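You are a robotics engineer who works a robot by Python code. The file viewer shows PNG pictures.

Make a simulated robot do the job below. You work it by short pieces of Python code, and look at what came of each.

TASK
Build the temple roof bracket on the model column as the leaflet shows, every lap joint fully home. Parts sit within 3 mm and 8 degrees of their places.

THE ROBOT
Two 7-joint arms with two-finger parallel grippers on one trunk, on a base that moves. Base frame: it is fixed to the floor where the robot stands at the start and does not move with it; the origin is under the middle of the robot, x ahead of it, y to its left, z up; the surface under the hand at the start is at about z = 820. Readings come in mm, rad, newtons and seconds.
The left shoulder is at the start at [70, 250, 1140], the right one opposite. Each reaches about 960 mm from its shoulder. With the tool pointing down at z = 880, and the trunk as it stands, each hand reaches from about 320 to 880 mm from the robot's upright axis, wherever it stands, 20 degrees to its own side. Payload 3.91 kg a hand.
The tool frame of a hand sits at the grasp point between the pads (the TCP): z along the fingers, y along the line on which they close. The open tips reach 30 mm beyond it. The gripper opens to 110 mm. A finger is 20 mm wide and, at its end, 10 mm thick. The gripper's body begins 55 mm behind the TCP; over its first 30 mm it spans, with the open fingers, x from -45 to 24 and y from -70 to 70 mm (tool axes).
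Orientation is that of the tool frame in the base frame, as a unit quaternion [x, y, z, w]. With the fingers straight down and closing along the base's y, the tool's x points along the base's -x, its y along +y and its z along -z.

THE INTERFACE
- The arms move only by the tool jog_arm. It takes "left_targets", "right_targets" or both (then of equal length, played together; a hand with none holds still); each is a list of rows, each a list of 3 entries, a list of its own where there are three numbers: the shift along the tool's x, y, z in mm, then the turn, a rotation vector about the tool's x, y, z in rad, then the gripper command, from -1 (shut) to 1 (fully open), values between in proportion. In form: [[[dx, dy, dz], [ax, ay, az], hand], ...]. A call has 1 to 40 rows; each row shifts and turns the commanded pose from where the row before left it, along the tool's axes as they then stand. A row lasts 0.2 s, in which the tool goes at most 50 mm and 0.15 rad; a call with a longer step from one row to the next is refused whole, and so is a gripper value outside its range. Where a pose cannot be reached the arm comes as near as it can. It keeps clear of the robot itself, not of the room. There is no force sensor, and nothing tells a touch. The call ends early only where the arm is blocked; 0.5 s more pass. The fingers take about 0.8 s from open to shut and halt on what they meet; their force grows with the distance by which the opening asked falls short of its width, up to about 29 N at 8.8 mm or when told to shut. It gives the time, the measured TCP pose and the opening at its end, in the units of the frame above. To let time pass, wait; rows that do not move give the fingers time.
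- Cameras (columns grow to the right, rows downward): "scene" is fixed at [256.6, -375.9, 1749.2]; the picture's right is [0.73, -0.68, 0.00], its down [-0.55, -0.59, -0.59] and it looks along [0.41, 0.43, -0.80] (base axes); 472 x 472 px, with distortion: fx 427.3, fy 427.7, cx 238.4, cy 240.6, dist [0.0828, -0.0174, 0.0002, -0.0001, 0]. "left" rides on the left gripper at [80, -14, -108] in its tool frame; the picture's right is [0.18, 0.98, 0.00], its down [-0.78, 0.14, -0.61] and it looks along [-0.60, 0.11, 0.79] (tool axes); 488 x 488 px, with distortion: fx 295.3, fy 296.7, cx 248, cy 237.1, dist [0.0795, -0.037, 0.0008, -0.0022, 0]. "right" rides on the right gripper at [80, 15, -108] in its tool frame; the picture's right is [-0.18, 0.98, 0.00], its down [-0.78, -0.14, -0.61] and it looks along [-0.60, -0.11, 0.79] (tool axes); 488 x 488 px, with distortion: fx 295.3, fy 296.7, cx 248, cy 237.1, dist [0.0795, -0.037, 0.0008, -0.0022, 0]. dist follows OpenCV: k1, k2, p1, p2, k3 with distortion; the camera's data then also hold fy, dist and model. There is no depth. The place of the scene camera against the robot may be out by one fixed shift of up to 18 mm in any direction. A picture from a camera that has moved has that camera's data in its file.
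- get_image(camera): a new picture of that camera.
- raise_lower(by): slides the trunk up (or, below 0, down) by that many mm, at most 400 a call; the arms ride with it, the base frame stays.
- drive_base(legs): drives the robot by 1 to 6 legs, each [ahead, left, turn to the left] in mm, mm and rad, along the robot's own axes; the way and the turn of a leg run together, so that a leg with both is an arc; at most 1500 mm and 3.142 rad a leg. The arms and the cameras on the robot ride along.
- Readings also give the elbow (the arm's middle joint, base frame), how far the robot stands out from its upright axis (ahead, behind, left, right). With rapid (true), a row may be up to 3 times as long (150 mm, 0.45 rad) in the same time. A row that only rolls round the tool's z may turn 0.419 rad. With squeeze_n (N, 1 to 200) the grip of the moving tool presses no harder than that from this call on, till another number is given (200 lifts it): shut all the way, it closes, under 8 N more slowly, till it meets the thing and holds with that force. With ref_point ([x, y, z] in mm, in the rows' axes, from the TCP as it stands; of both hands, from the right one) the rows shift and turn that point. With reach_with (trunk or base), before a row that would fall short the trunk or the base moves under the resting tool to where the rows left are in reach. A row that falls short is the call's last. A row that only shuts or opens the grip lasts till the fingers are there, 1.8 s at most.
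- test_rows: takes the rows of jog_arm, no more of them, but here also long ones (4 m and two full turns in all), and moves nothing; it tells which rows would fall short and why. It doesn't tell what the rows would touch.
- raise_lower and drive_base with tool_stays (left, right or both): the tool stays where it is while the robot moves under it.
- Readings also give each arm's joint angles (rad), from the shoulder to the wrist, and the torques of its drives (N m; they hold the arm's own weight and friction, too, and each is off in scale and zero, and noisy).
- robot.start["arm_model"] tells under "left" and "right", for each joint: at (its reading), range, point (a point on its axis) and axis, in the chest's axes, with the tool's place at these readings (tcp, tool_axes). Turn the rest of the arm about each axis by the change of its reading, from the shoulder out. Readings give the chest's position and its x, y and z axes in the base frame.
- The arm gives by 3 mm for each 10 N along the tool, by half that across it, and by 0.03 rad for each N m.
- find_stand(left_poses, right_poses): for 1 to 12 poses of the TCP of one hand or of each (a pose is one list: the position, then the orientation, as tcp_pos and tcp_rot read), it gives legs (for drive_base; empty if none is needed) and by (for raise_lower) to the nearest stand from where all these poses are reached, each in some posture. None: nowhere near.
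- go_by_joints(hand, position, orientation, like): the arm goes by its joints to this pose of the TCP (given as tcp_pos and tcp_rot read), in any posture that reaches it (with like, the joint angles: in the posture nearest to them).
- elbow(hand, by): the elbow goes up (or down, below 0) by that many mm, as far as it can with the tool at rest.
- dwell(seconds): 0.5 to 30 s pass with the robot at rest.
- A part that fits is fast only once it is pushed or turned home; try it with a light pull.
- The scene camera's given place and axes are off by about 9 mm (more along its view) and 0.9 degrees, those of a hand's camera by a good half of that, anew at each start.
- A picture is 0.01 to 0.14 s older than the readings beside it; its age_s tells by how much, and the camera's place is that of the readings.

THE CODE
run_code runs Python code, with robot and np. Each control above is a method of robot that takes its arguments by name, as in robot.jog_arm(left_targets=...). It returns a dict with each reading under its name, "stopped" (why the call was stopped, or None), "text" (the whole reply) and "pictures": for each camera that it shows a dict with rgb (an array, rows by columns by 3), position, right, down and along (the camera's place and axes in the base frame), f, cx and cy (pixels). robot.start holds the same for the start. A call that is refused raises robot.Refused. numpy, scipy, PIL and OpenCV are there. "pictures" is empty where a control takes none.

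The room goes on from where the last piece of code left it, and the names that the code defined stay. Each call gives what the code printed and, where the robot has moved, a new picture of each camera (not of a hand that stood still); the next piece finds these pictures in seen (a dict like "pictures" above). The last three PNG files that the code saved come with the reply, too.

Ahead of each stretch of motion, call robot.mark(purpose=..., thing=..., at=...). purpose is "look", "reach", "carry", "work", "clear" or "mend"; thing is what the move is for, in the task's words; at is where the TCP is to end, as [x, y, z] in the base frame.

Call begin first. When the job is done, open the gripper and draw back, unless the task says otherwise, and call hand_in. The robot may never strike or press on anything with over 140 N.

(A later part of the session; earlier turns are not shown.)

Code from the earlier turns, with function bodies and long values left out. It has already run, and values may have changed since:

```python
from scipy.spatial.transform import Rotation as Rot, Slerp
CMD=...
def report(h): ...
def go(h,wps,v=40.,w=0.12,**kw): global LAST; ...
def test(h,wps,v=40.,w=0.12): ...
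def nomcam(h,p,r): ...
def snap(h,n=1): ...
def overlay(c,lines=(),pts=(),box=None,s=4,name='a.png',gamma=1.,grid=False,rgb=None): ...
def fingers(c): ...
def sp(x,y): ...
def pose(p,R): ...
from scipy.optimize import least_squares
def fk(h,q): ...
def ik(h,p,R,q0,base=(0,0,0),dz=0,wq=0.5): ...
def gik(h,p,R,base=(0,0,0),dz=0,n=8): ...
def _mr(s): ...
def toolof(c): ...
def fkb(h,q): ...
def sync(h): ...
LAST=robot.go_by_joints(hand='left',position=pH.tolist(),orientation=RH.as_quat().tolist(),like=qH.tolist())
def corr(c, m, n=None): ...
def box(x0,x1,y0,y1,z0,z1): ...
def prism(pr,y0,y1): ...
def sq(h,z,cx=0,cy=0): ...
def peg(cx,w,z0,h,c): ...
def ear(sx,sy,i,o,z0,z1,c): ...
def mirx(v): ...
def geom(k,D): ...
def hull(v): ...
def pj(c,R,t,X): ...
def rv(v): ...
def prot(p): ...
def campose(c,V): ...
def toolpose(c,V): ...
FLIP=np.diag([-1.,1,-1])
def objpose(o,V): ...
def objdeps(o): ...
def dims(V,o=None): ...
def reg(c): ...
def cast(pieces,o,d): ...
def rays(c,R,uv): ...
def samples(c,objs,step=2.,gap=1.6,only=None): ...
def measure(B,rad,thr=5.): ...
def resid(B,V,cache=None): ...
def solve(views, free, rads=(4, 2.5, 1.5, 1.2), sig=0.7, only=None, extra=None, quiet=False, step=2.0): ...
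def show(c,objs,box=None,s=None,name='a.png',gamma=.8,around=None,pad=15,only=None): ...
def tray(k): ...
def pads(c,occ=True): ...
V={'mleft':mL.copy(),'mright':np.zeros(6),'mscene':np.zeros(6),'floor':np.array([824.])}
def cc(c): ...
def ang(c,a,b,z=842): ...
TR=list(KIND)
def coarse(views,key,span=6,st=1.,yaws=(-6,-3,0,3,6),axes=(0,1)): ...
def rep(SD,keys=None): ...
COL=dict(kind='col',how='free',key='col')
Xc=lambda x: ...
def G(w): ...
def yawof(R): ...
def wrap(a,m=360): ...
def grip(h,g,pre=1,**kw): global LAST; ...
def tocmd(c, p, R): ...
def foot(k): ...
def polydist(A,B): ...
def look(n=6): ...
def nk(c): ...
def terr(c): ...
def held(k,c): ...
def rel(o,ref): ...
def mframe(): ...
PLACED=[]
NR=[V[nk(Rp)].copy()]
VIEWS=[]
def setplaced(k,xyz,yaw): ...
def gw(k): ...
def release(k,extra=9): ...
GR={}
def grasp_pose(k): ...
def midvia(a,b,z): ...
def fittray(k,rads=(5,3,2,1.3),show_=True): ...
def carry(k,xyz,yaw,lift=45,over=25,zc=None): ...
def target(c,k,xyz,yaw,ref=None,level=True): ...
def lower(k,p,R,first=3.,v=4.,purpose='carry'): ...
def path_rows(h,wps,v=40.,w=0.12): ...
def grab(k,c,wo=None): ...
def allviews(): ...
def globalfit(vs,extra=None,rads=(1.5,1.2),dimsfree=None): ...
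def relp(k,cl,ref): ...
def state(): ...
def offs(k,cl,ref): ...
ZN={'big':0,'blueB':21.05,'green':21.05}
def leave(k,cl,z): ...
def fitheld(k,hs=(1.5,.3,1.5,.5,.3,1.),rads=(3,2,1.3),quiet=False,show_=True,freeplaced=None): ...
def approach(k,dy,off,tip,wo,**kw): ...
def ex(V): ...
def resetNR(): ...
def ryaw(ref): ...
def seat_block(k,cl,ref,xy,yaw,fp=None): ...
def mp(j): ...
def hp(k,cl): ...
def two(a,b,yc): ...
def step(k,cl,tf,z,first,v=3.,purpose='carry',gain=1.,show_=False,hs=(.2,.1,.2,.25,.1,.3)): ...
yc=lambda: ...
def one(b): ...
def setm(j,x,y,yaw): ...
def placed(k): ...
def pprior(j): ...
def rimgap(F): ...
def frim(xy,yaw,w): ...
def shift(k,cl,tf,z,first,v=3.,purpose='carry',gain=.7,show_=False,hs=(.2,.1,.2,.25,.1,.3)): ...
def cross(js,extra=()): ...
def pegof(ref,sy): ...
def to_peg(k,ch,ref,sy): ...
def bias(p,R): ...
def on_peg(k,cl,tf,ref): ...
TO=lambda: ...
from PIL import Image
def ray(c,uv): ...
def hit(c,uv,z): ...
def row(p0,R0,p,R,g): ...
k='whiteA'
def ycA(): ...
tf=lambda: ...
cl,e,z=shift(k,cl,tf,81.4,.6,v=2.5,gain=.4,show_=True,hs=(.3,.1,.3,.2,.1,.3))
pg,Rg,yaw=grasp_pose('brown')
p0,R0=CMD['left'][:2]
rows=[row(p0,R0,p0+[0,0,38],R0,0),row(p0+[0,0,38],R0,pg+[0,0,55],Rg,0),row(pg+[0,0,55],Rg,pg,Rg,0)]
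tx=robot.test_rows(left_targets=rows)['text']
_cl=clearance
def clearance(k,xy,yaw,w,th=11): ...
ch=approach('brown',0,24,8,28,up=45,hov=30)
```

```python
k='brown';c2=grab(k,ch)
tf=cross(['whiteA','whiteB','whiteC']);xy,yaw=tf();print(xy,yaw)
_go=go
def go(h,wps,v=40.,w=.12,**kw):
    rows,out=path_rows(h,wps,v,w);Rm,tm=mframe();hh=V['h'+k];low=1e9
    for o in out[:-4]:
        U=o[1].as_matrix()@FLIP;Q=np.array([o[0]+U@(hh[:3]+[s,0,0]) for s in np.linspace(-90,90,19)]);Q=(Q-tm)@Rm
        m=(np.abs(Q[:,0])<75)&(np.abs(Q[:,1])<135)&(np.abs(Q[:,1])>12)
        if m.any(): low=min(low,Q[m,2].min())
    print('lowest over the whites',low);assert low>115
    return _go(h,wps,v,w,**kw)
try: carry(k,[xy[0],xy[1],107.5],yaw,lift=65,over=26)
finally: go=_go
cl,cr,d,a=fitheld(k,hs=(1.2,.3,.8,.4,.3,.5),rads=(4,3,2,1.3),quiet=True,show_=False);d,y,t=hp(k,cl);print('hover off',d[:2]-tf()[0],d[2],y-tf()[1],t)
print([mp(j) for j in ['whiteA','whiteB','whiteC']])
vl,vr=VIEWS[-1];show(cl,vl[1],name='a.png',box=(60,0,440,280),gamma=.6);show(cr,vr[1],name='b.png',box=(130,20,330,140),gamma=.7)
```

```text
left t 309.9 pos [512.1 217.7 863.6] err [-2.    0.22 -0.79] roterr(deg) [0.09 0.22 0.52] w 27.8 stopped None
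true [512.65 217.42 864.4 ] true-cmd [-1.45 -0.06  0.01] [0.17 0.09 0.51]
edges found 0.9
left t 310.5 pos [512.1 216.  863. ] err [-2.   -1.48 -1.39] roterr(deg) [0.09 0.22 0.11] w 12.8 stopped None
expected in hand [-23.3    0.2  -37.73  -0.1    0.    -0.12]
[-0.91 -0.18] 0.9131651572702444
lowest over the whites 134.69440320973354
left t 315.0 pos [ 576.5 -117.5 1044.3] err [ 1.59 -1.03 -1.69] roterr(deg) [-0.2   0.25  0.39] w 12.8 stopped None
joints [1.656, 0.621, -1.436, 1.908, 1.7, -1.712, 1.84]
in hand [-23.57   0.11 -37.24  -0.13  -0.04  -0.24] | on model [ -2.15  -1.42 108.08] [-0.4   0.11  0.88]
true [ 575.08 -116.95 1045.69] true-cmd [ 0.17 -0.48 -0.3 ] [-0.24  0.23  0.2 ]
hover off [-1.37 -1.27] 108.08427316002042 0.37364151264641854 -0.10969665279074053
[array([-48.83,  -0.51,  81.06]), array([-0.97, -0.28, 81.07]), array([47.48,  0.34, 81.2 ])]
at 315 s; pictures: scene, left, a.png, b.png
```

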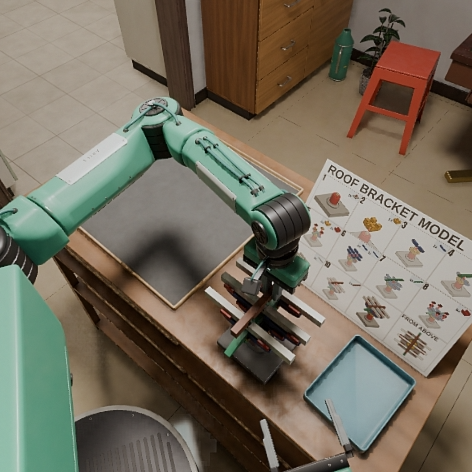

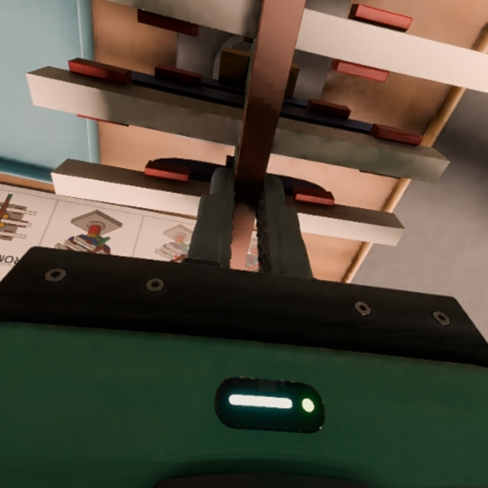

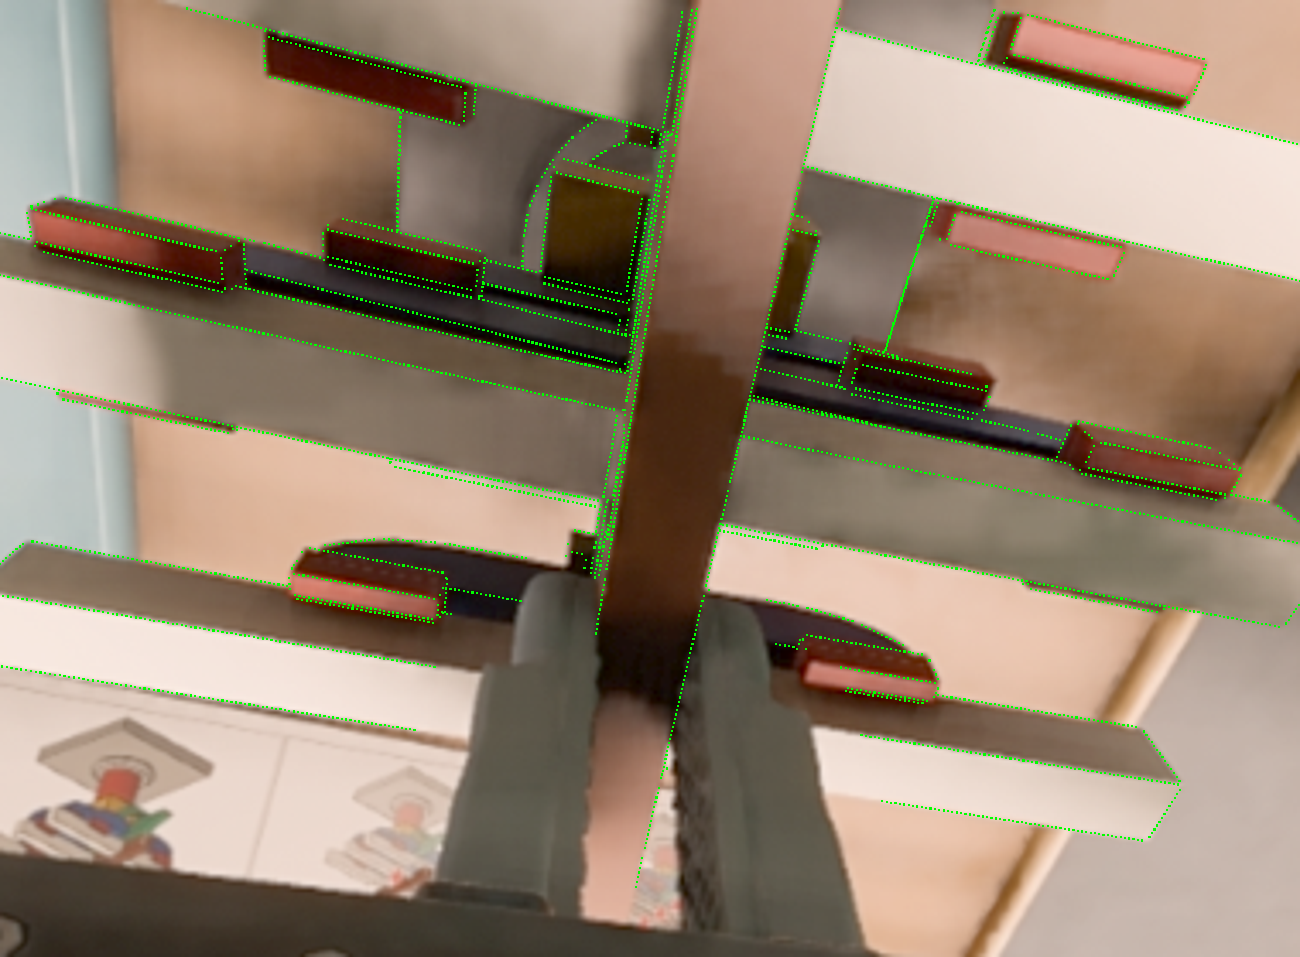

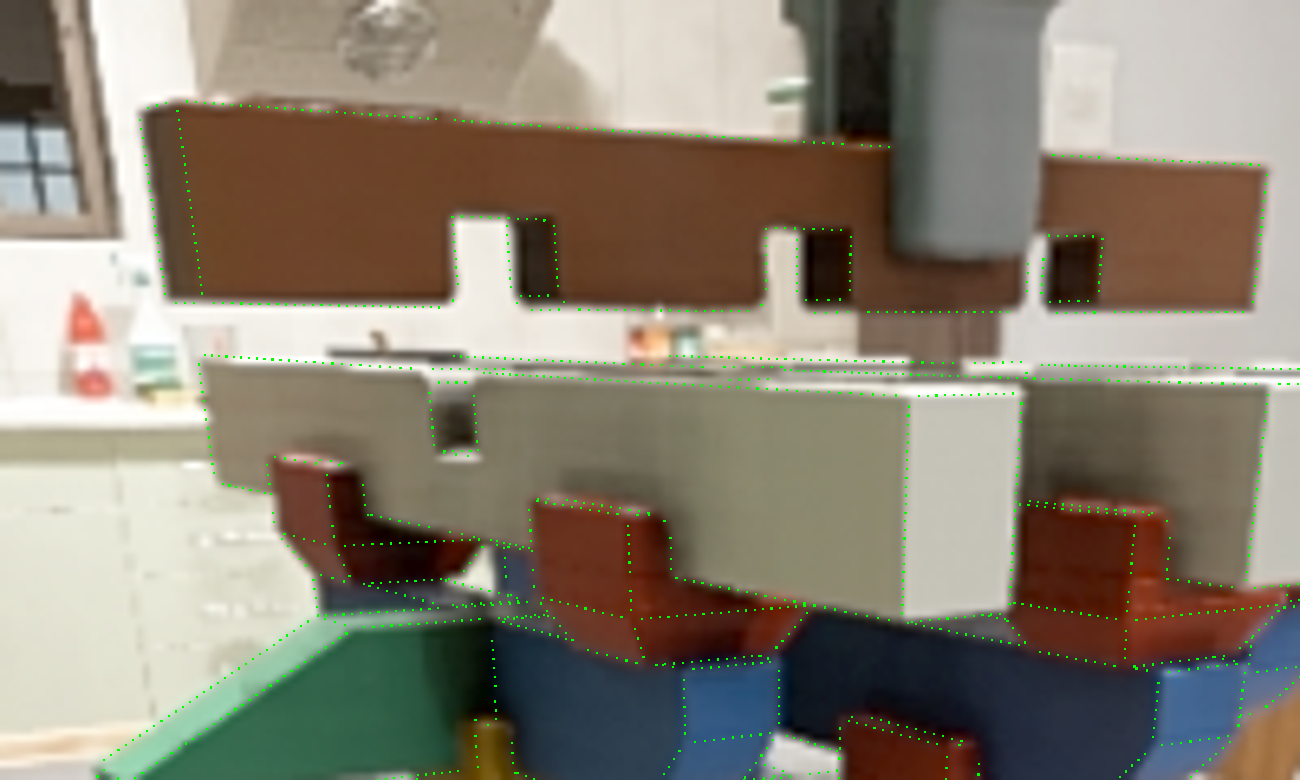

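```python
def both():
    vl,vr=VIEWS[-1];show(vl[0],vl[1],name='a.png',box=(60,0,440,280),gamma=.6);show(vr[0],vr[1],name='b.png',box=(130,50,330,170),gamma=.7)
    print([mp(j) for j in ['whiteA','whiteB','whiteC']])
cl,e,z=shift(k,cl,tf,102.2,3,gain=.75,hs=(.3,.1,.3,.2,.1,.3));both()
```

```text
left t 316.0 pos [ 577.3 -116.5 1039.2] err [ 1.45 -0.97 -0.91] roterr(deg) [-0.2   0.25  0.65] w 12.8 stopped None
in hand [-23.6    0.1  -37.28  -0.16  -0.05  -0.18] | on model [ -1.16  -1.23 102.41] [-0.39  0.16  0.85]
true [ 576.07 -116.68 1040.06] true-cmd [ 0.22 -1.15 -0.05] [-0.22  0.23  0.45]
>> brown off [-0.41 -1.09] yaw off 0.33 z 102.41 pitch -0.17
[array([-48.81,  -0.52,  81.08]), array([-0.93, -0.25, 81.07]), array([47.49,  0.35, 81.16])]
at 316 s; pictures: scene, left, a.png, b.png
```

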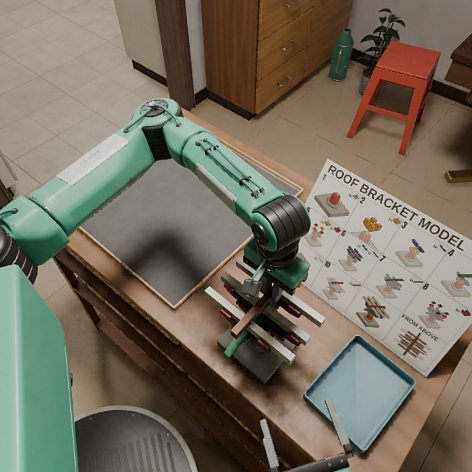

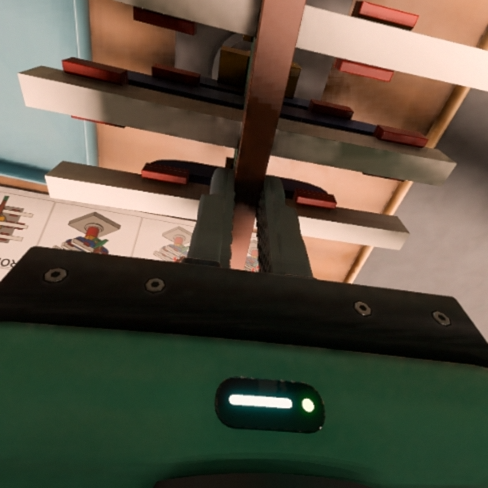

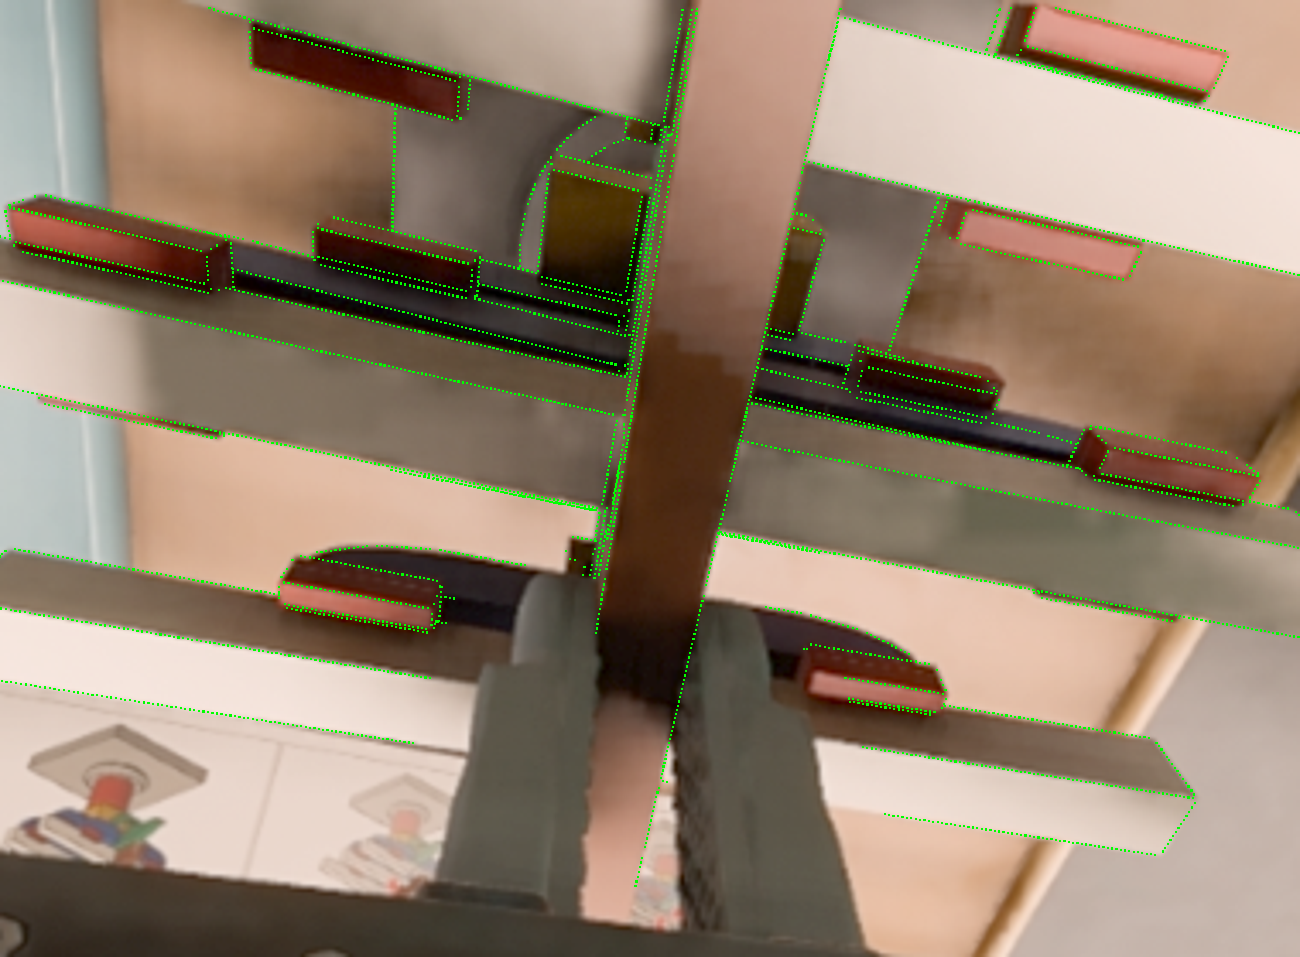

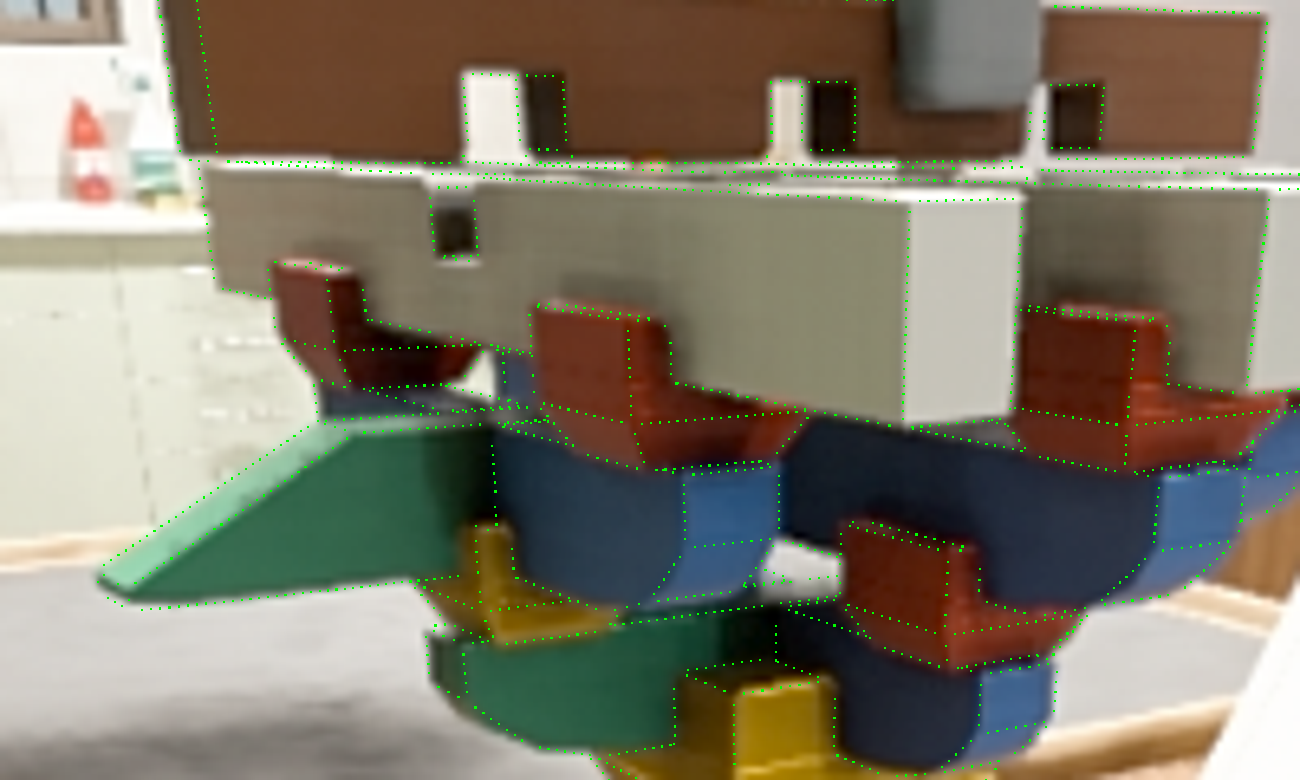

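```python
cl,e,z=shift(k,cl,tf,93,1.2,v=2.5,gain=.7,hs=(.3,.1,.3,.2,.1,.3));both()
```

```text
left t 317.3 pos [ 577.1 -115.7 1028.9] err [ 1.03 -0.87 -1.8 ] roterr(deg) [-0.08  0.26  0.3 ] w 12.8 stopped None
in hand [-23.72   0.09 -37.19  -0.11  -0.07  -0.2 ] | on model [-0.74 -0.1  92.74] [-0.27  0.24  0.45]
true [ 576.58 -115.75 1030.26] true-cmd [ 0.51 -0.91 -0.43] [-0.09  0.34  0.23]
>> brown off [-0.01 -0.06] yaw off 0.04 z 92.74 pitch -0.24
[array([-48.77,  -0.32,  81.08]), array([-0.91, -0.17, 81.02]), array([47.48,  0.37, 81.18])]
at 317 s; pictures: scene, left, a.png, b.png
```

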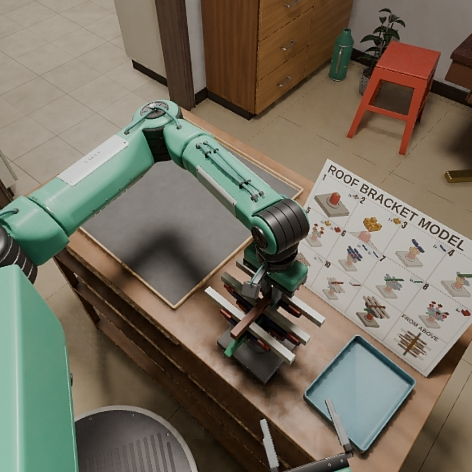

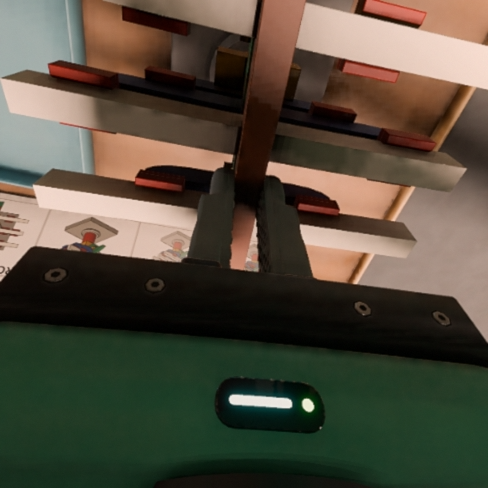

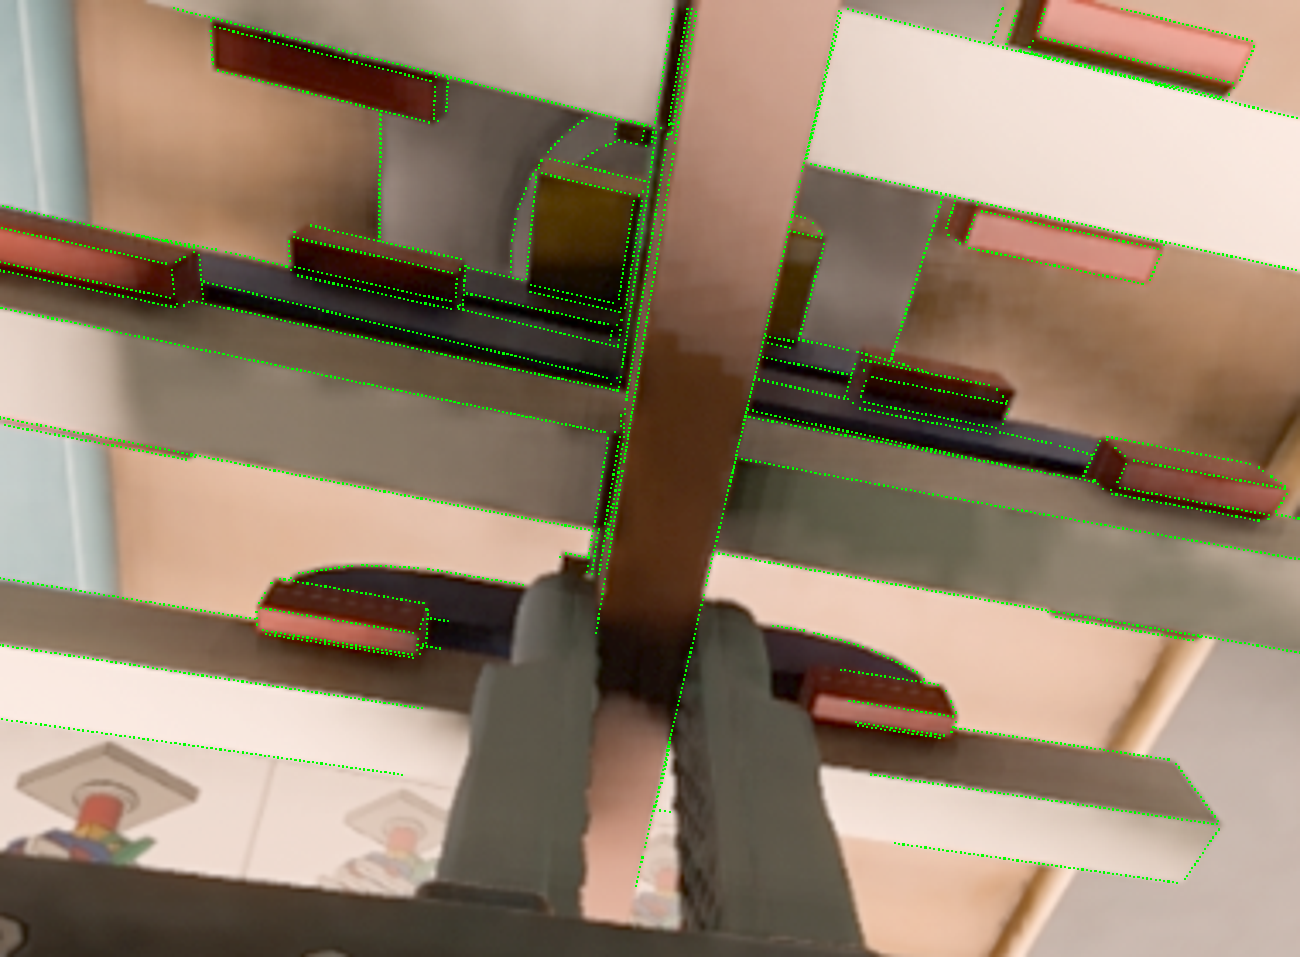

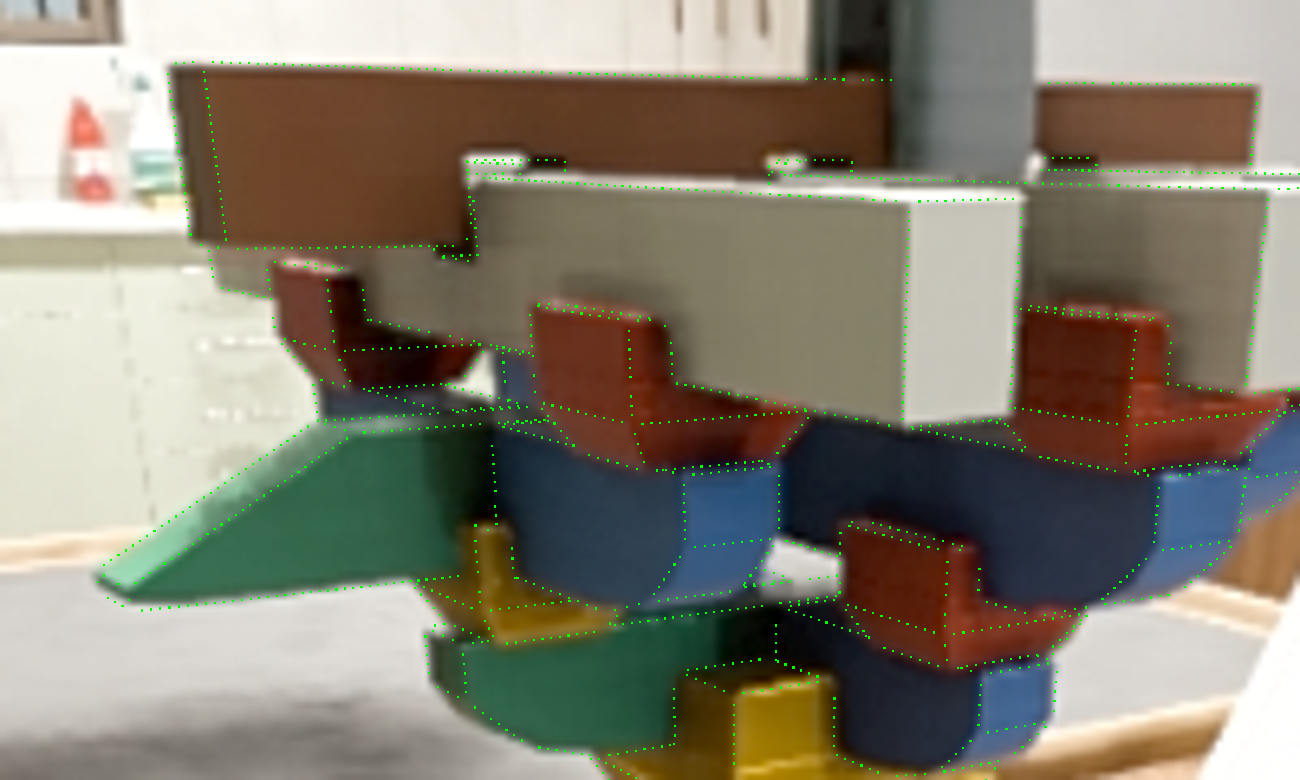

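```python
cl,e,z=shift(k,cl,tf,80.5,.6,v=2.5,gain=.3,purpose='work',hs=(.3,.1,.3,.2,.1,.3));both()
```

```text
left t 319.1 pos [ 576.2 -116.1 1016.8] err [ 0.12 -1.28 -1.65] roterr(deg) [-0.08  0.26  0.3 ] w 12.8 stopped None
in hand [-23.62   0.13 -37.17  -0.21  -0.1   -0.24] | on model [-1.18  0.02 80.7 ] [-0.29  0.13  0.32]
true [ 576.   -115.76 1018.23] true-cmd [-0.08 -0.95 -0.23] [-0.06  0.28  0.2 ]
>> brown off [-0.24 -0.  ] yaw off -0.21 z 80.7 pitch -0.13
[array([-48.97,  -0.4 ,  81.24]), array([-1.01, -0.02, 80.92]), array([47.16,  0.48, 81.16])]
at 319 s; pictures: scene, left, a.png, b.png
```

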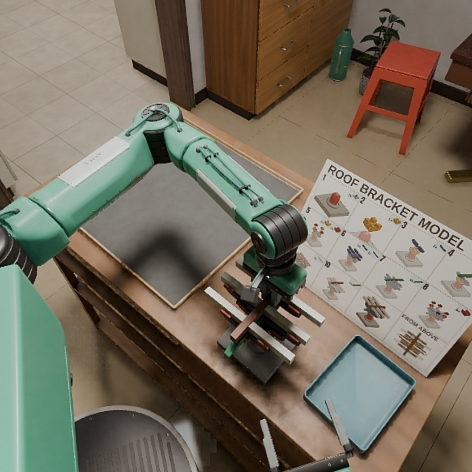

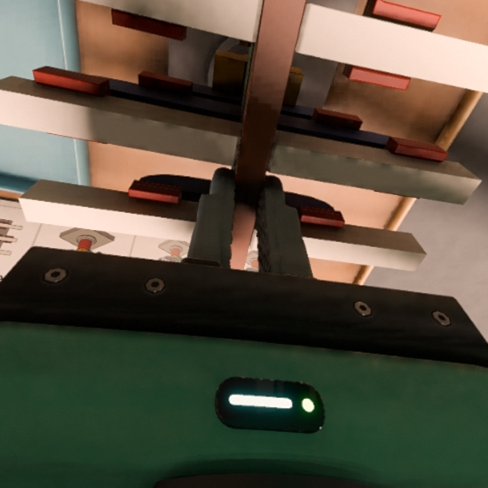

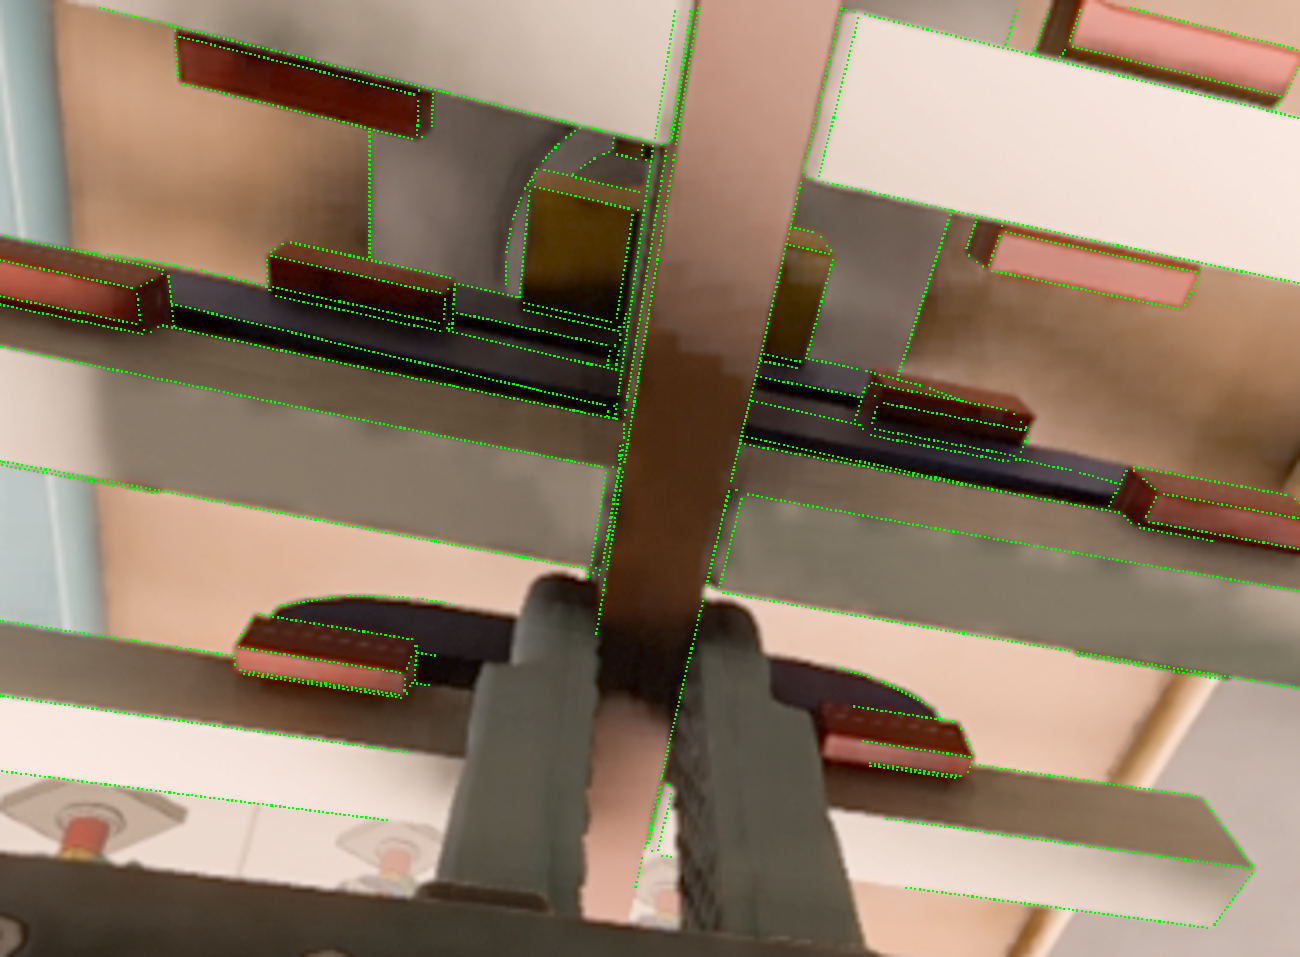

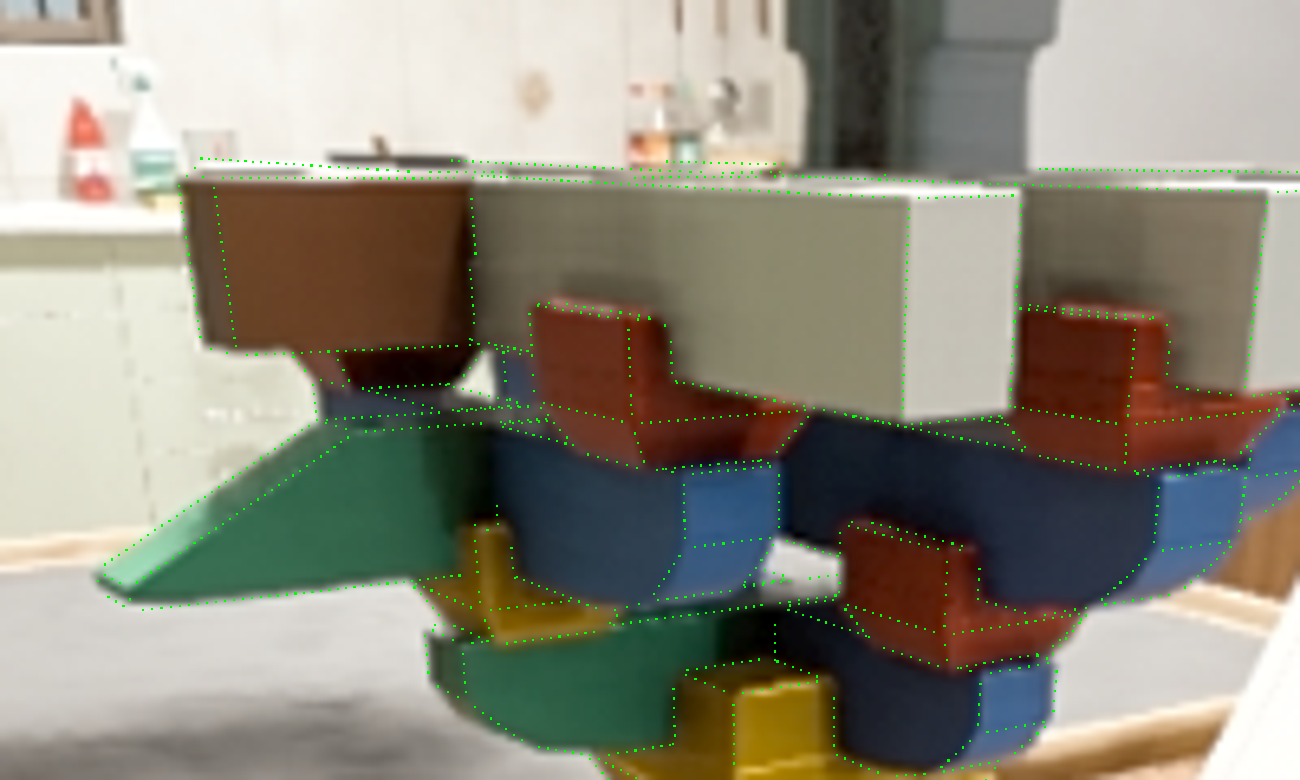

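```python
leave(k,cl,81.05);release(k,11)
p0,R0=CMD['left'][:2];p=p0+[0,0,125]
robot.mark(purpose='clear',thing='roof bracket',at=p.tolist())
go('left',[(p0+[0,0,22],None,None,12),(p0+[0,0,45],None,None,25),(p,R0,1.,35)],v=40)
cl=look();cr=reg(snap('right',8));V[nk(cr)]=NR[0].copy()
Rq,tq=NR[1];s=least_squares(lambda n:(lambda a:np.r_[a[1]-tq,1000*Rot.from_matrix(a[0]@Rq.T).as_rotvec()])(campose(cr,{**V,nk(cr):n})),NR[0]);V[nk(cr)]=s.x
st=[COL]+[placed(j) for j in PLACED]
vl=(cl,st+[pads(cl)]);vr=(cr,st)
fr={nk(cl):(cl['n0'],[1.2,1.2,1.2,2,2,2]),nk(cr):(None,[.5,.5,.5,1,1,1])}
for j in PLACED: fr['p'+j]=pprior(j)
solve([vl,vr],fr,rads=(3,2,1.3),quiet=True)
for j in PLACED:
    if j!='big': fr['p'+j]=(pprior(j)[0],[.7,.7,1,1,.7,.7])
solve([vl,vr],fr,rads=(1.6,1.3),quiet=True)
Rm,tm=mframe()
for j in PLACED: print(j,np.round(mp(j),2),'dz',round(mp(j)[2]-ZN.get(j,0),2),round(wrap(V['p'+j][3]-V['col'][3]),2),V['p'+j][4:])
show(cl,vl[1],name='a.png',box=(40,0,460,280),gamma=.7);show(cr,vr[1],name='b.png',box=(135,60,375,200),gamma=.7)
Image.fromarray(cr['rgb']).crop((130,50,390,230)).resize((1300,900),Image.BICUBIC).save('c.png')
print(LAST['right_tcp_pos'],LAST['right_tcp_rot'],LAST['right_gripper_width'])
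```

```text
left t 319.7 pos [ 576.2 -116.4 1017.1] err [ 0.12 -1.58 -1.35] roterr(deg) [-0.08  0.26  0.3 ] w 25.3 stopped None
left t 321.6 pos [ 577.1 -115.4 1142.1] err [ 1.02 -0.58 -1.35] roterr(deg) [0.03 0.38 0.18] w 110.1 stopped None
big [-0.47 -0.21  0.03] dz 0.03 -0.34 [-0.01  0.01]
blueB [-0.59 -0.61 21.31] dz 0.26 -90.12 [ 0.02 -0.06]
green [-0.64 -0.31 21.26] dz 0.21 -0.19 [-0.01 -0.07]
y2 [47.2  -0.13 41.02] dz -0.03 0.16 [-0.03 -0.02]
y1 [-48.99  -0.76  40.93] dz -0.12 0.3 [-0.05 -0.01]
r7 [ -0.58 -48.64  40.91] dz -0.14 -90.1 [-0.09 -0.06]
r6 [ 1.34 47.29 40.91] dz -0.14 -90.19 [ 0.03 -0.09]
blueL [ 0.8  -0.45 51.04] dz -0.01 -91.5 [-0.07 -0.03]
blueC [47.41  0.44 50.94] dz -0.11 -89.41 [ 0.   -0.36]
blueA [-48.79  -0.99  50.8 ] dz -0.25 -90.11 [-0.33  0.07]
beak [-0.49 -0.9  51.28] dz 0.23 0.7 [-0.13 -0.08]
r8 [ 47.8  -47.98  70.78] dz -0.27 -89.41 [-0.1   0.01]
r4 [ -0.66 -82.16  70.91] dz -0.14 -90.21 [-0.06 -0.23]
r5 [-48.98 -48.73  70.67] dz -0.38 -90.26 [-0.09  0.09]
r3 [46.87 48.2  70.91] dz -0.14 -89.81 [-0.   -0.01]
r2 [-48.62  47.17  70.98] dz -0.07 -90.02 [-0.06  0.05]
r1 [-0.35 82.11 70.53] dz -0.52 90.02 [-0.08 -0.38]
whiteB [-0.95  0.   80.82] dz -0.23 -90.01 [-0.   -0.11]
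whiteC [47.22  0.51 81.1 ] dz 0.05 -89.34 [ 0.21 -0.9 ]
whiteA [-48.96  -0.36  81.05] dz -0.0 -90.07 [0.16 0.01]
brown [-1.15  0.02 80.92] dz -0.13 0.62 [ 0.   -0.37]
[455.3, -312.6, 942.5] [0.52, 0.391, 0.679, -0.341] 110.0
at 322 s; pictures: scene, left, a.png, b.png, c.png
```

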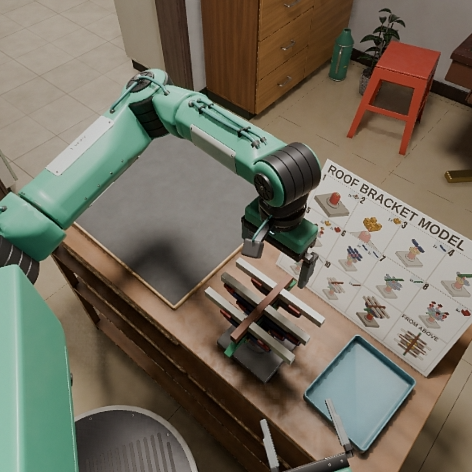

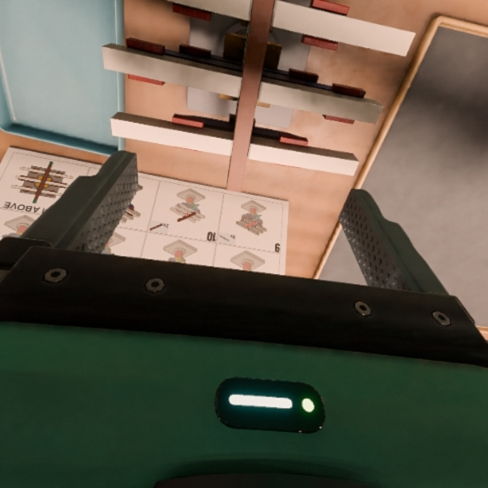

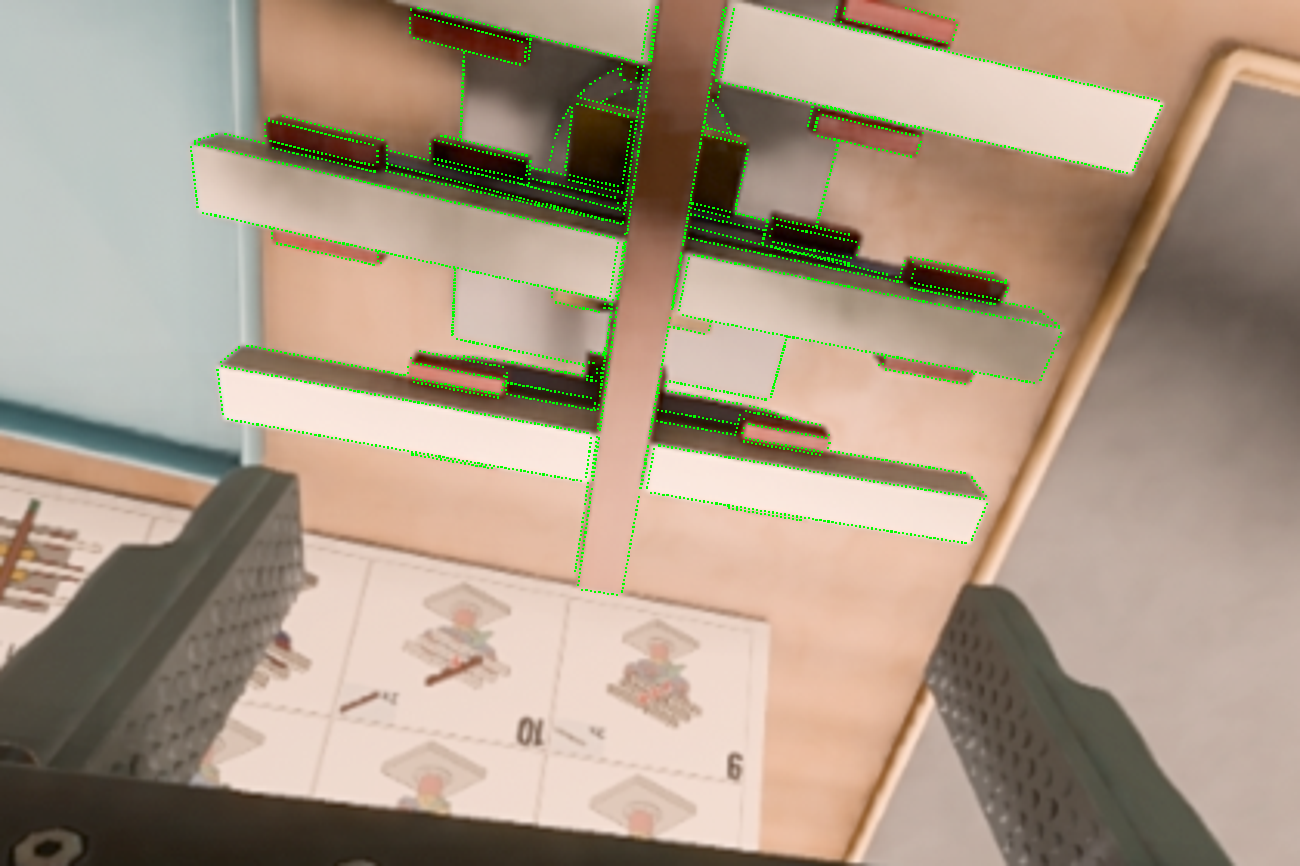

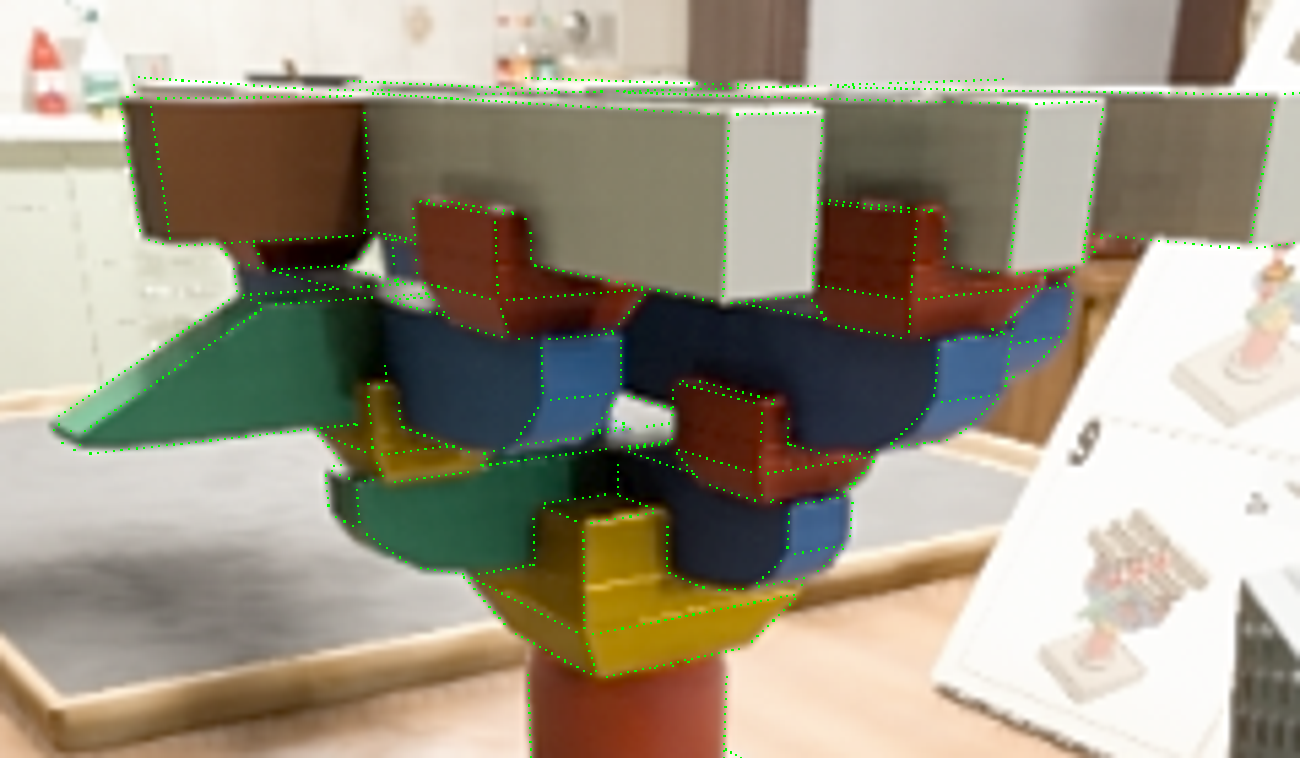

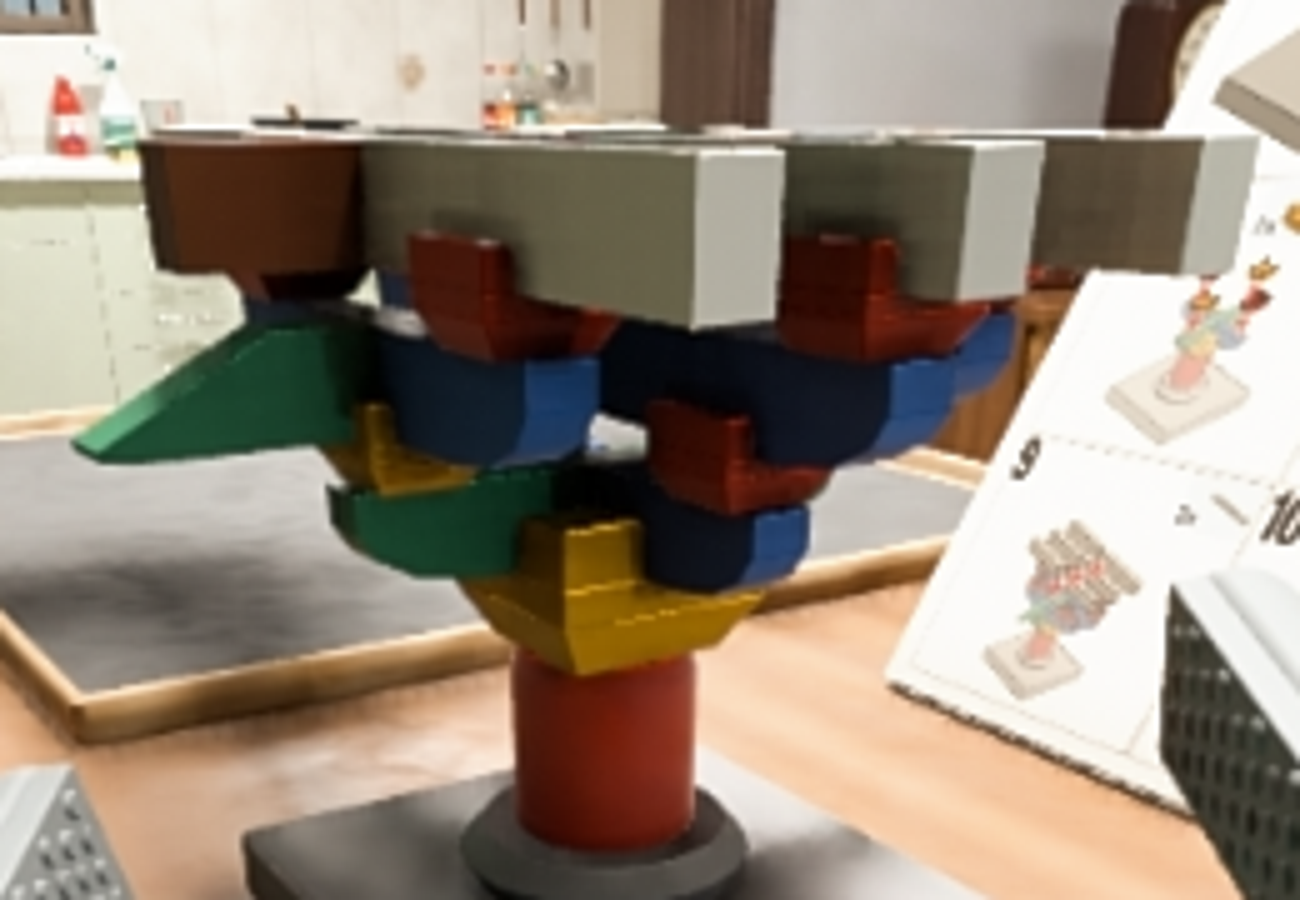

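```python
Rr_=Rot.from_quat(LAST['right_tcp_rot']);pr_=np.array(LAST['right_tcp_pos'])
tips=[pr_+Rr_.apply([sx*10,sy*55,30]) for sx in(-1,1) for sy in(-1,1)]
Rm,tm=mframe()
for q in tips:
    m=Rm.T@(q-tm);print(m,[round(np.linalg.norm(np.maximum(np.abs(m-c)-h,0)),0) for c,h in [(np.array([0,0,91]),np.array([56,108,10])),(np.array([0,0,55]),np.array([62,95,35])),(np.array([0,0,-70]),np.array([60,60,10]))]])
cs=snap('scene',8);cl2=snap('left',8)
Image.fromarray(cs['rgb']).crop((190,150,472,400)).resize((1269,1125),Image.BICUBIC).save('a.png')
Image.fromarray(cl2['rgb']).crop((0,140,300,280)).rotate(180).resize((1350,630),Image.BICUBIC).save('b.png')
Image.fromarray(snap('right',8)['rgb']).resize((976,976),Image.BICUBIC).save('c.png')
```

```text
[-143.91 -128.23   27.2 ] [np.float64(105.0), np.float64(88.0), np.float64(139.0)]
[ -53.8  -188.27   46.58] [np.float64(87.0), np.float64(93.0), np.float64(167.0)]
[-148.54 -128.9    46.64] [np.float64(101.0), np.float64(93.0), np.float64(155.0)]
[ -58.43 -188.94   66.03] [np.float64(82.0), np.float64(94.0), np.float64(180.0)]
at 322 s; pictures: a.png, b.png, c.png
```

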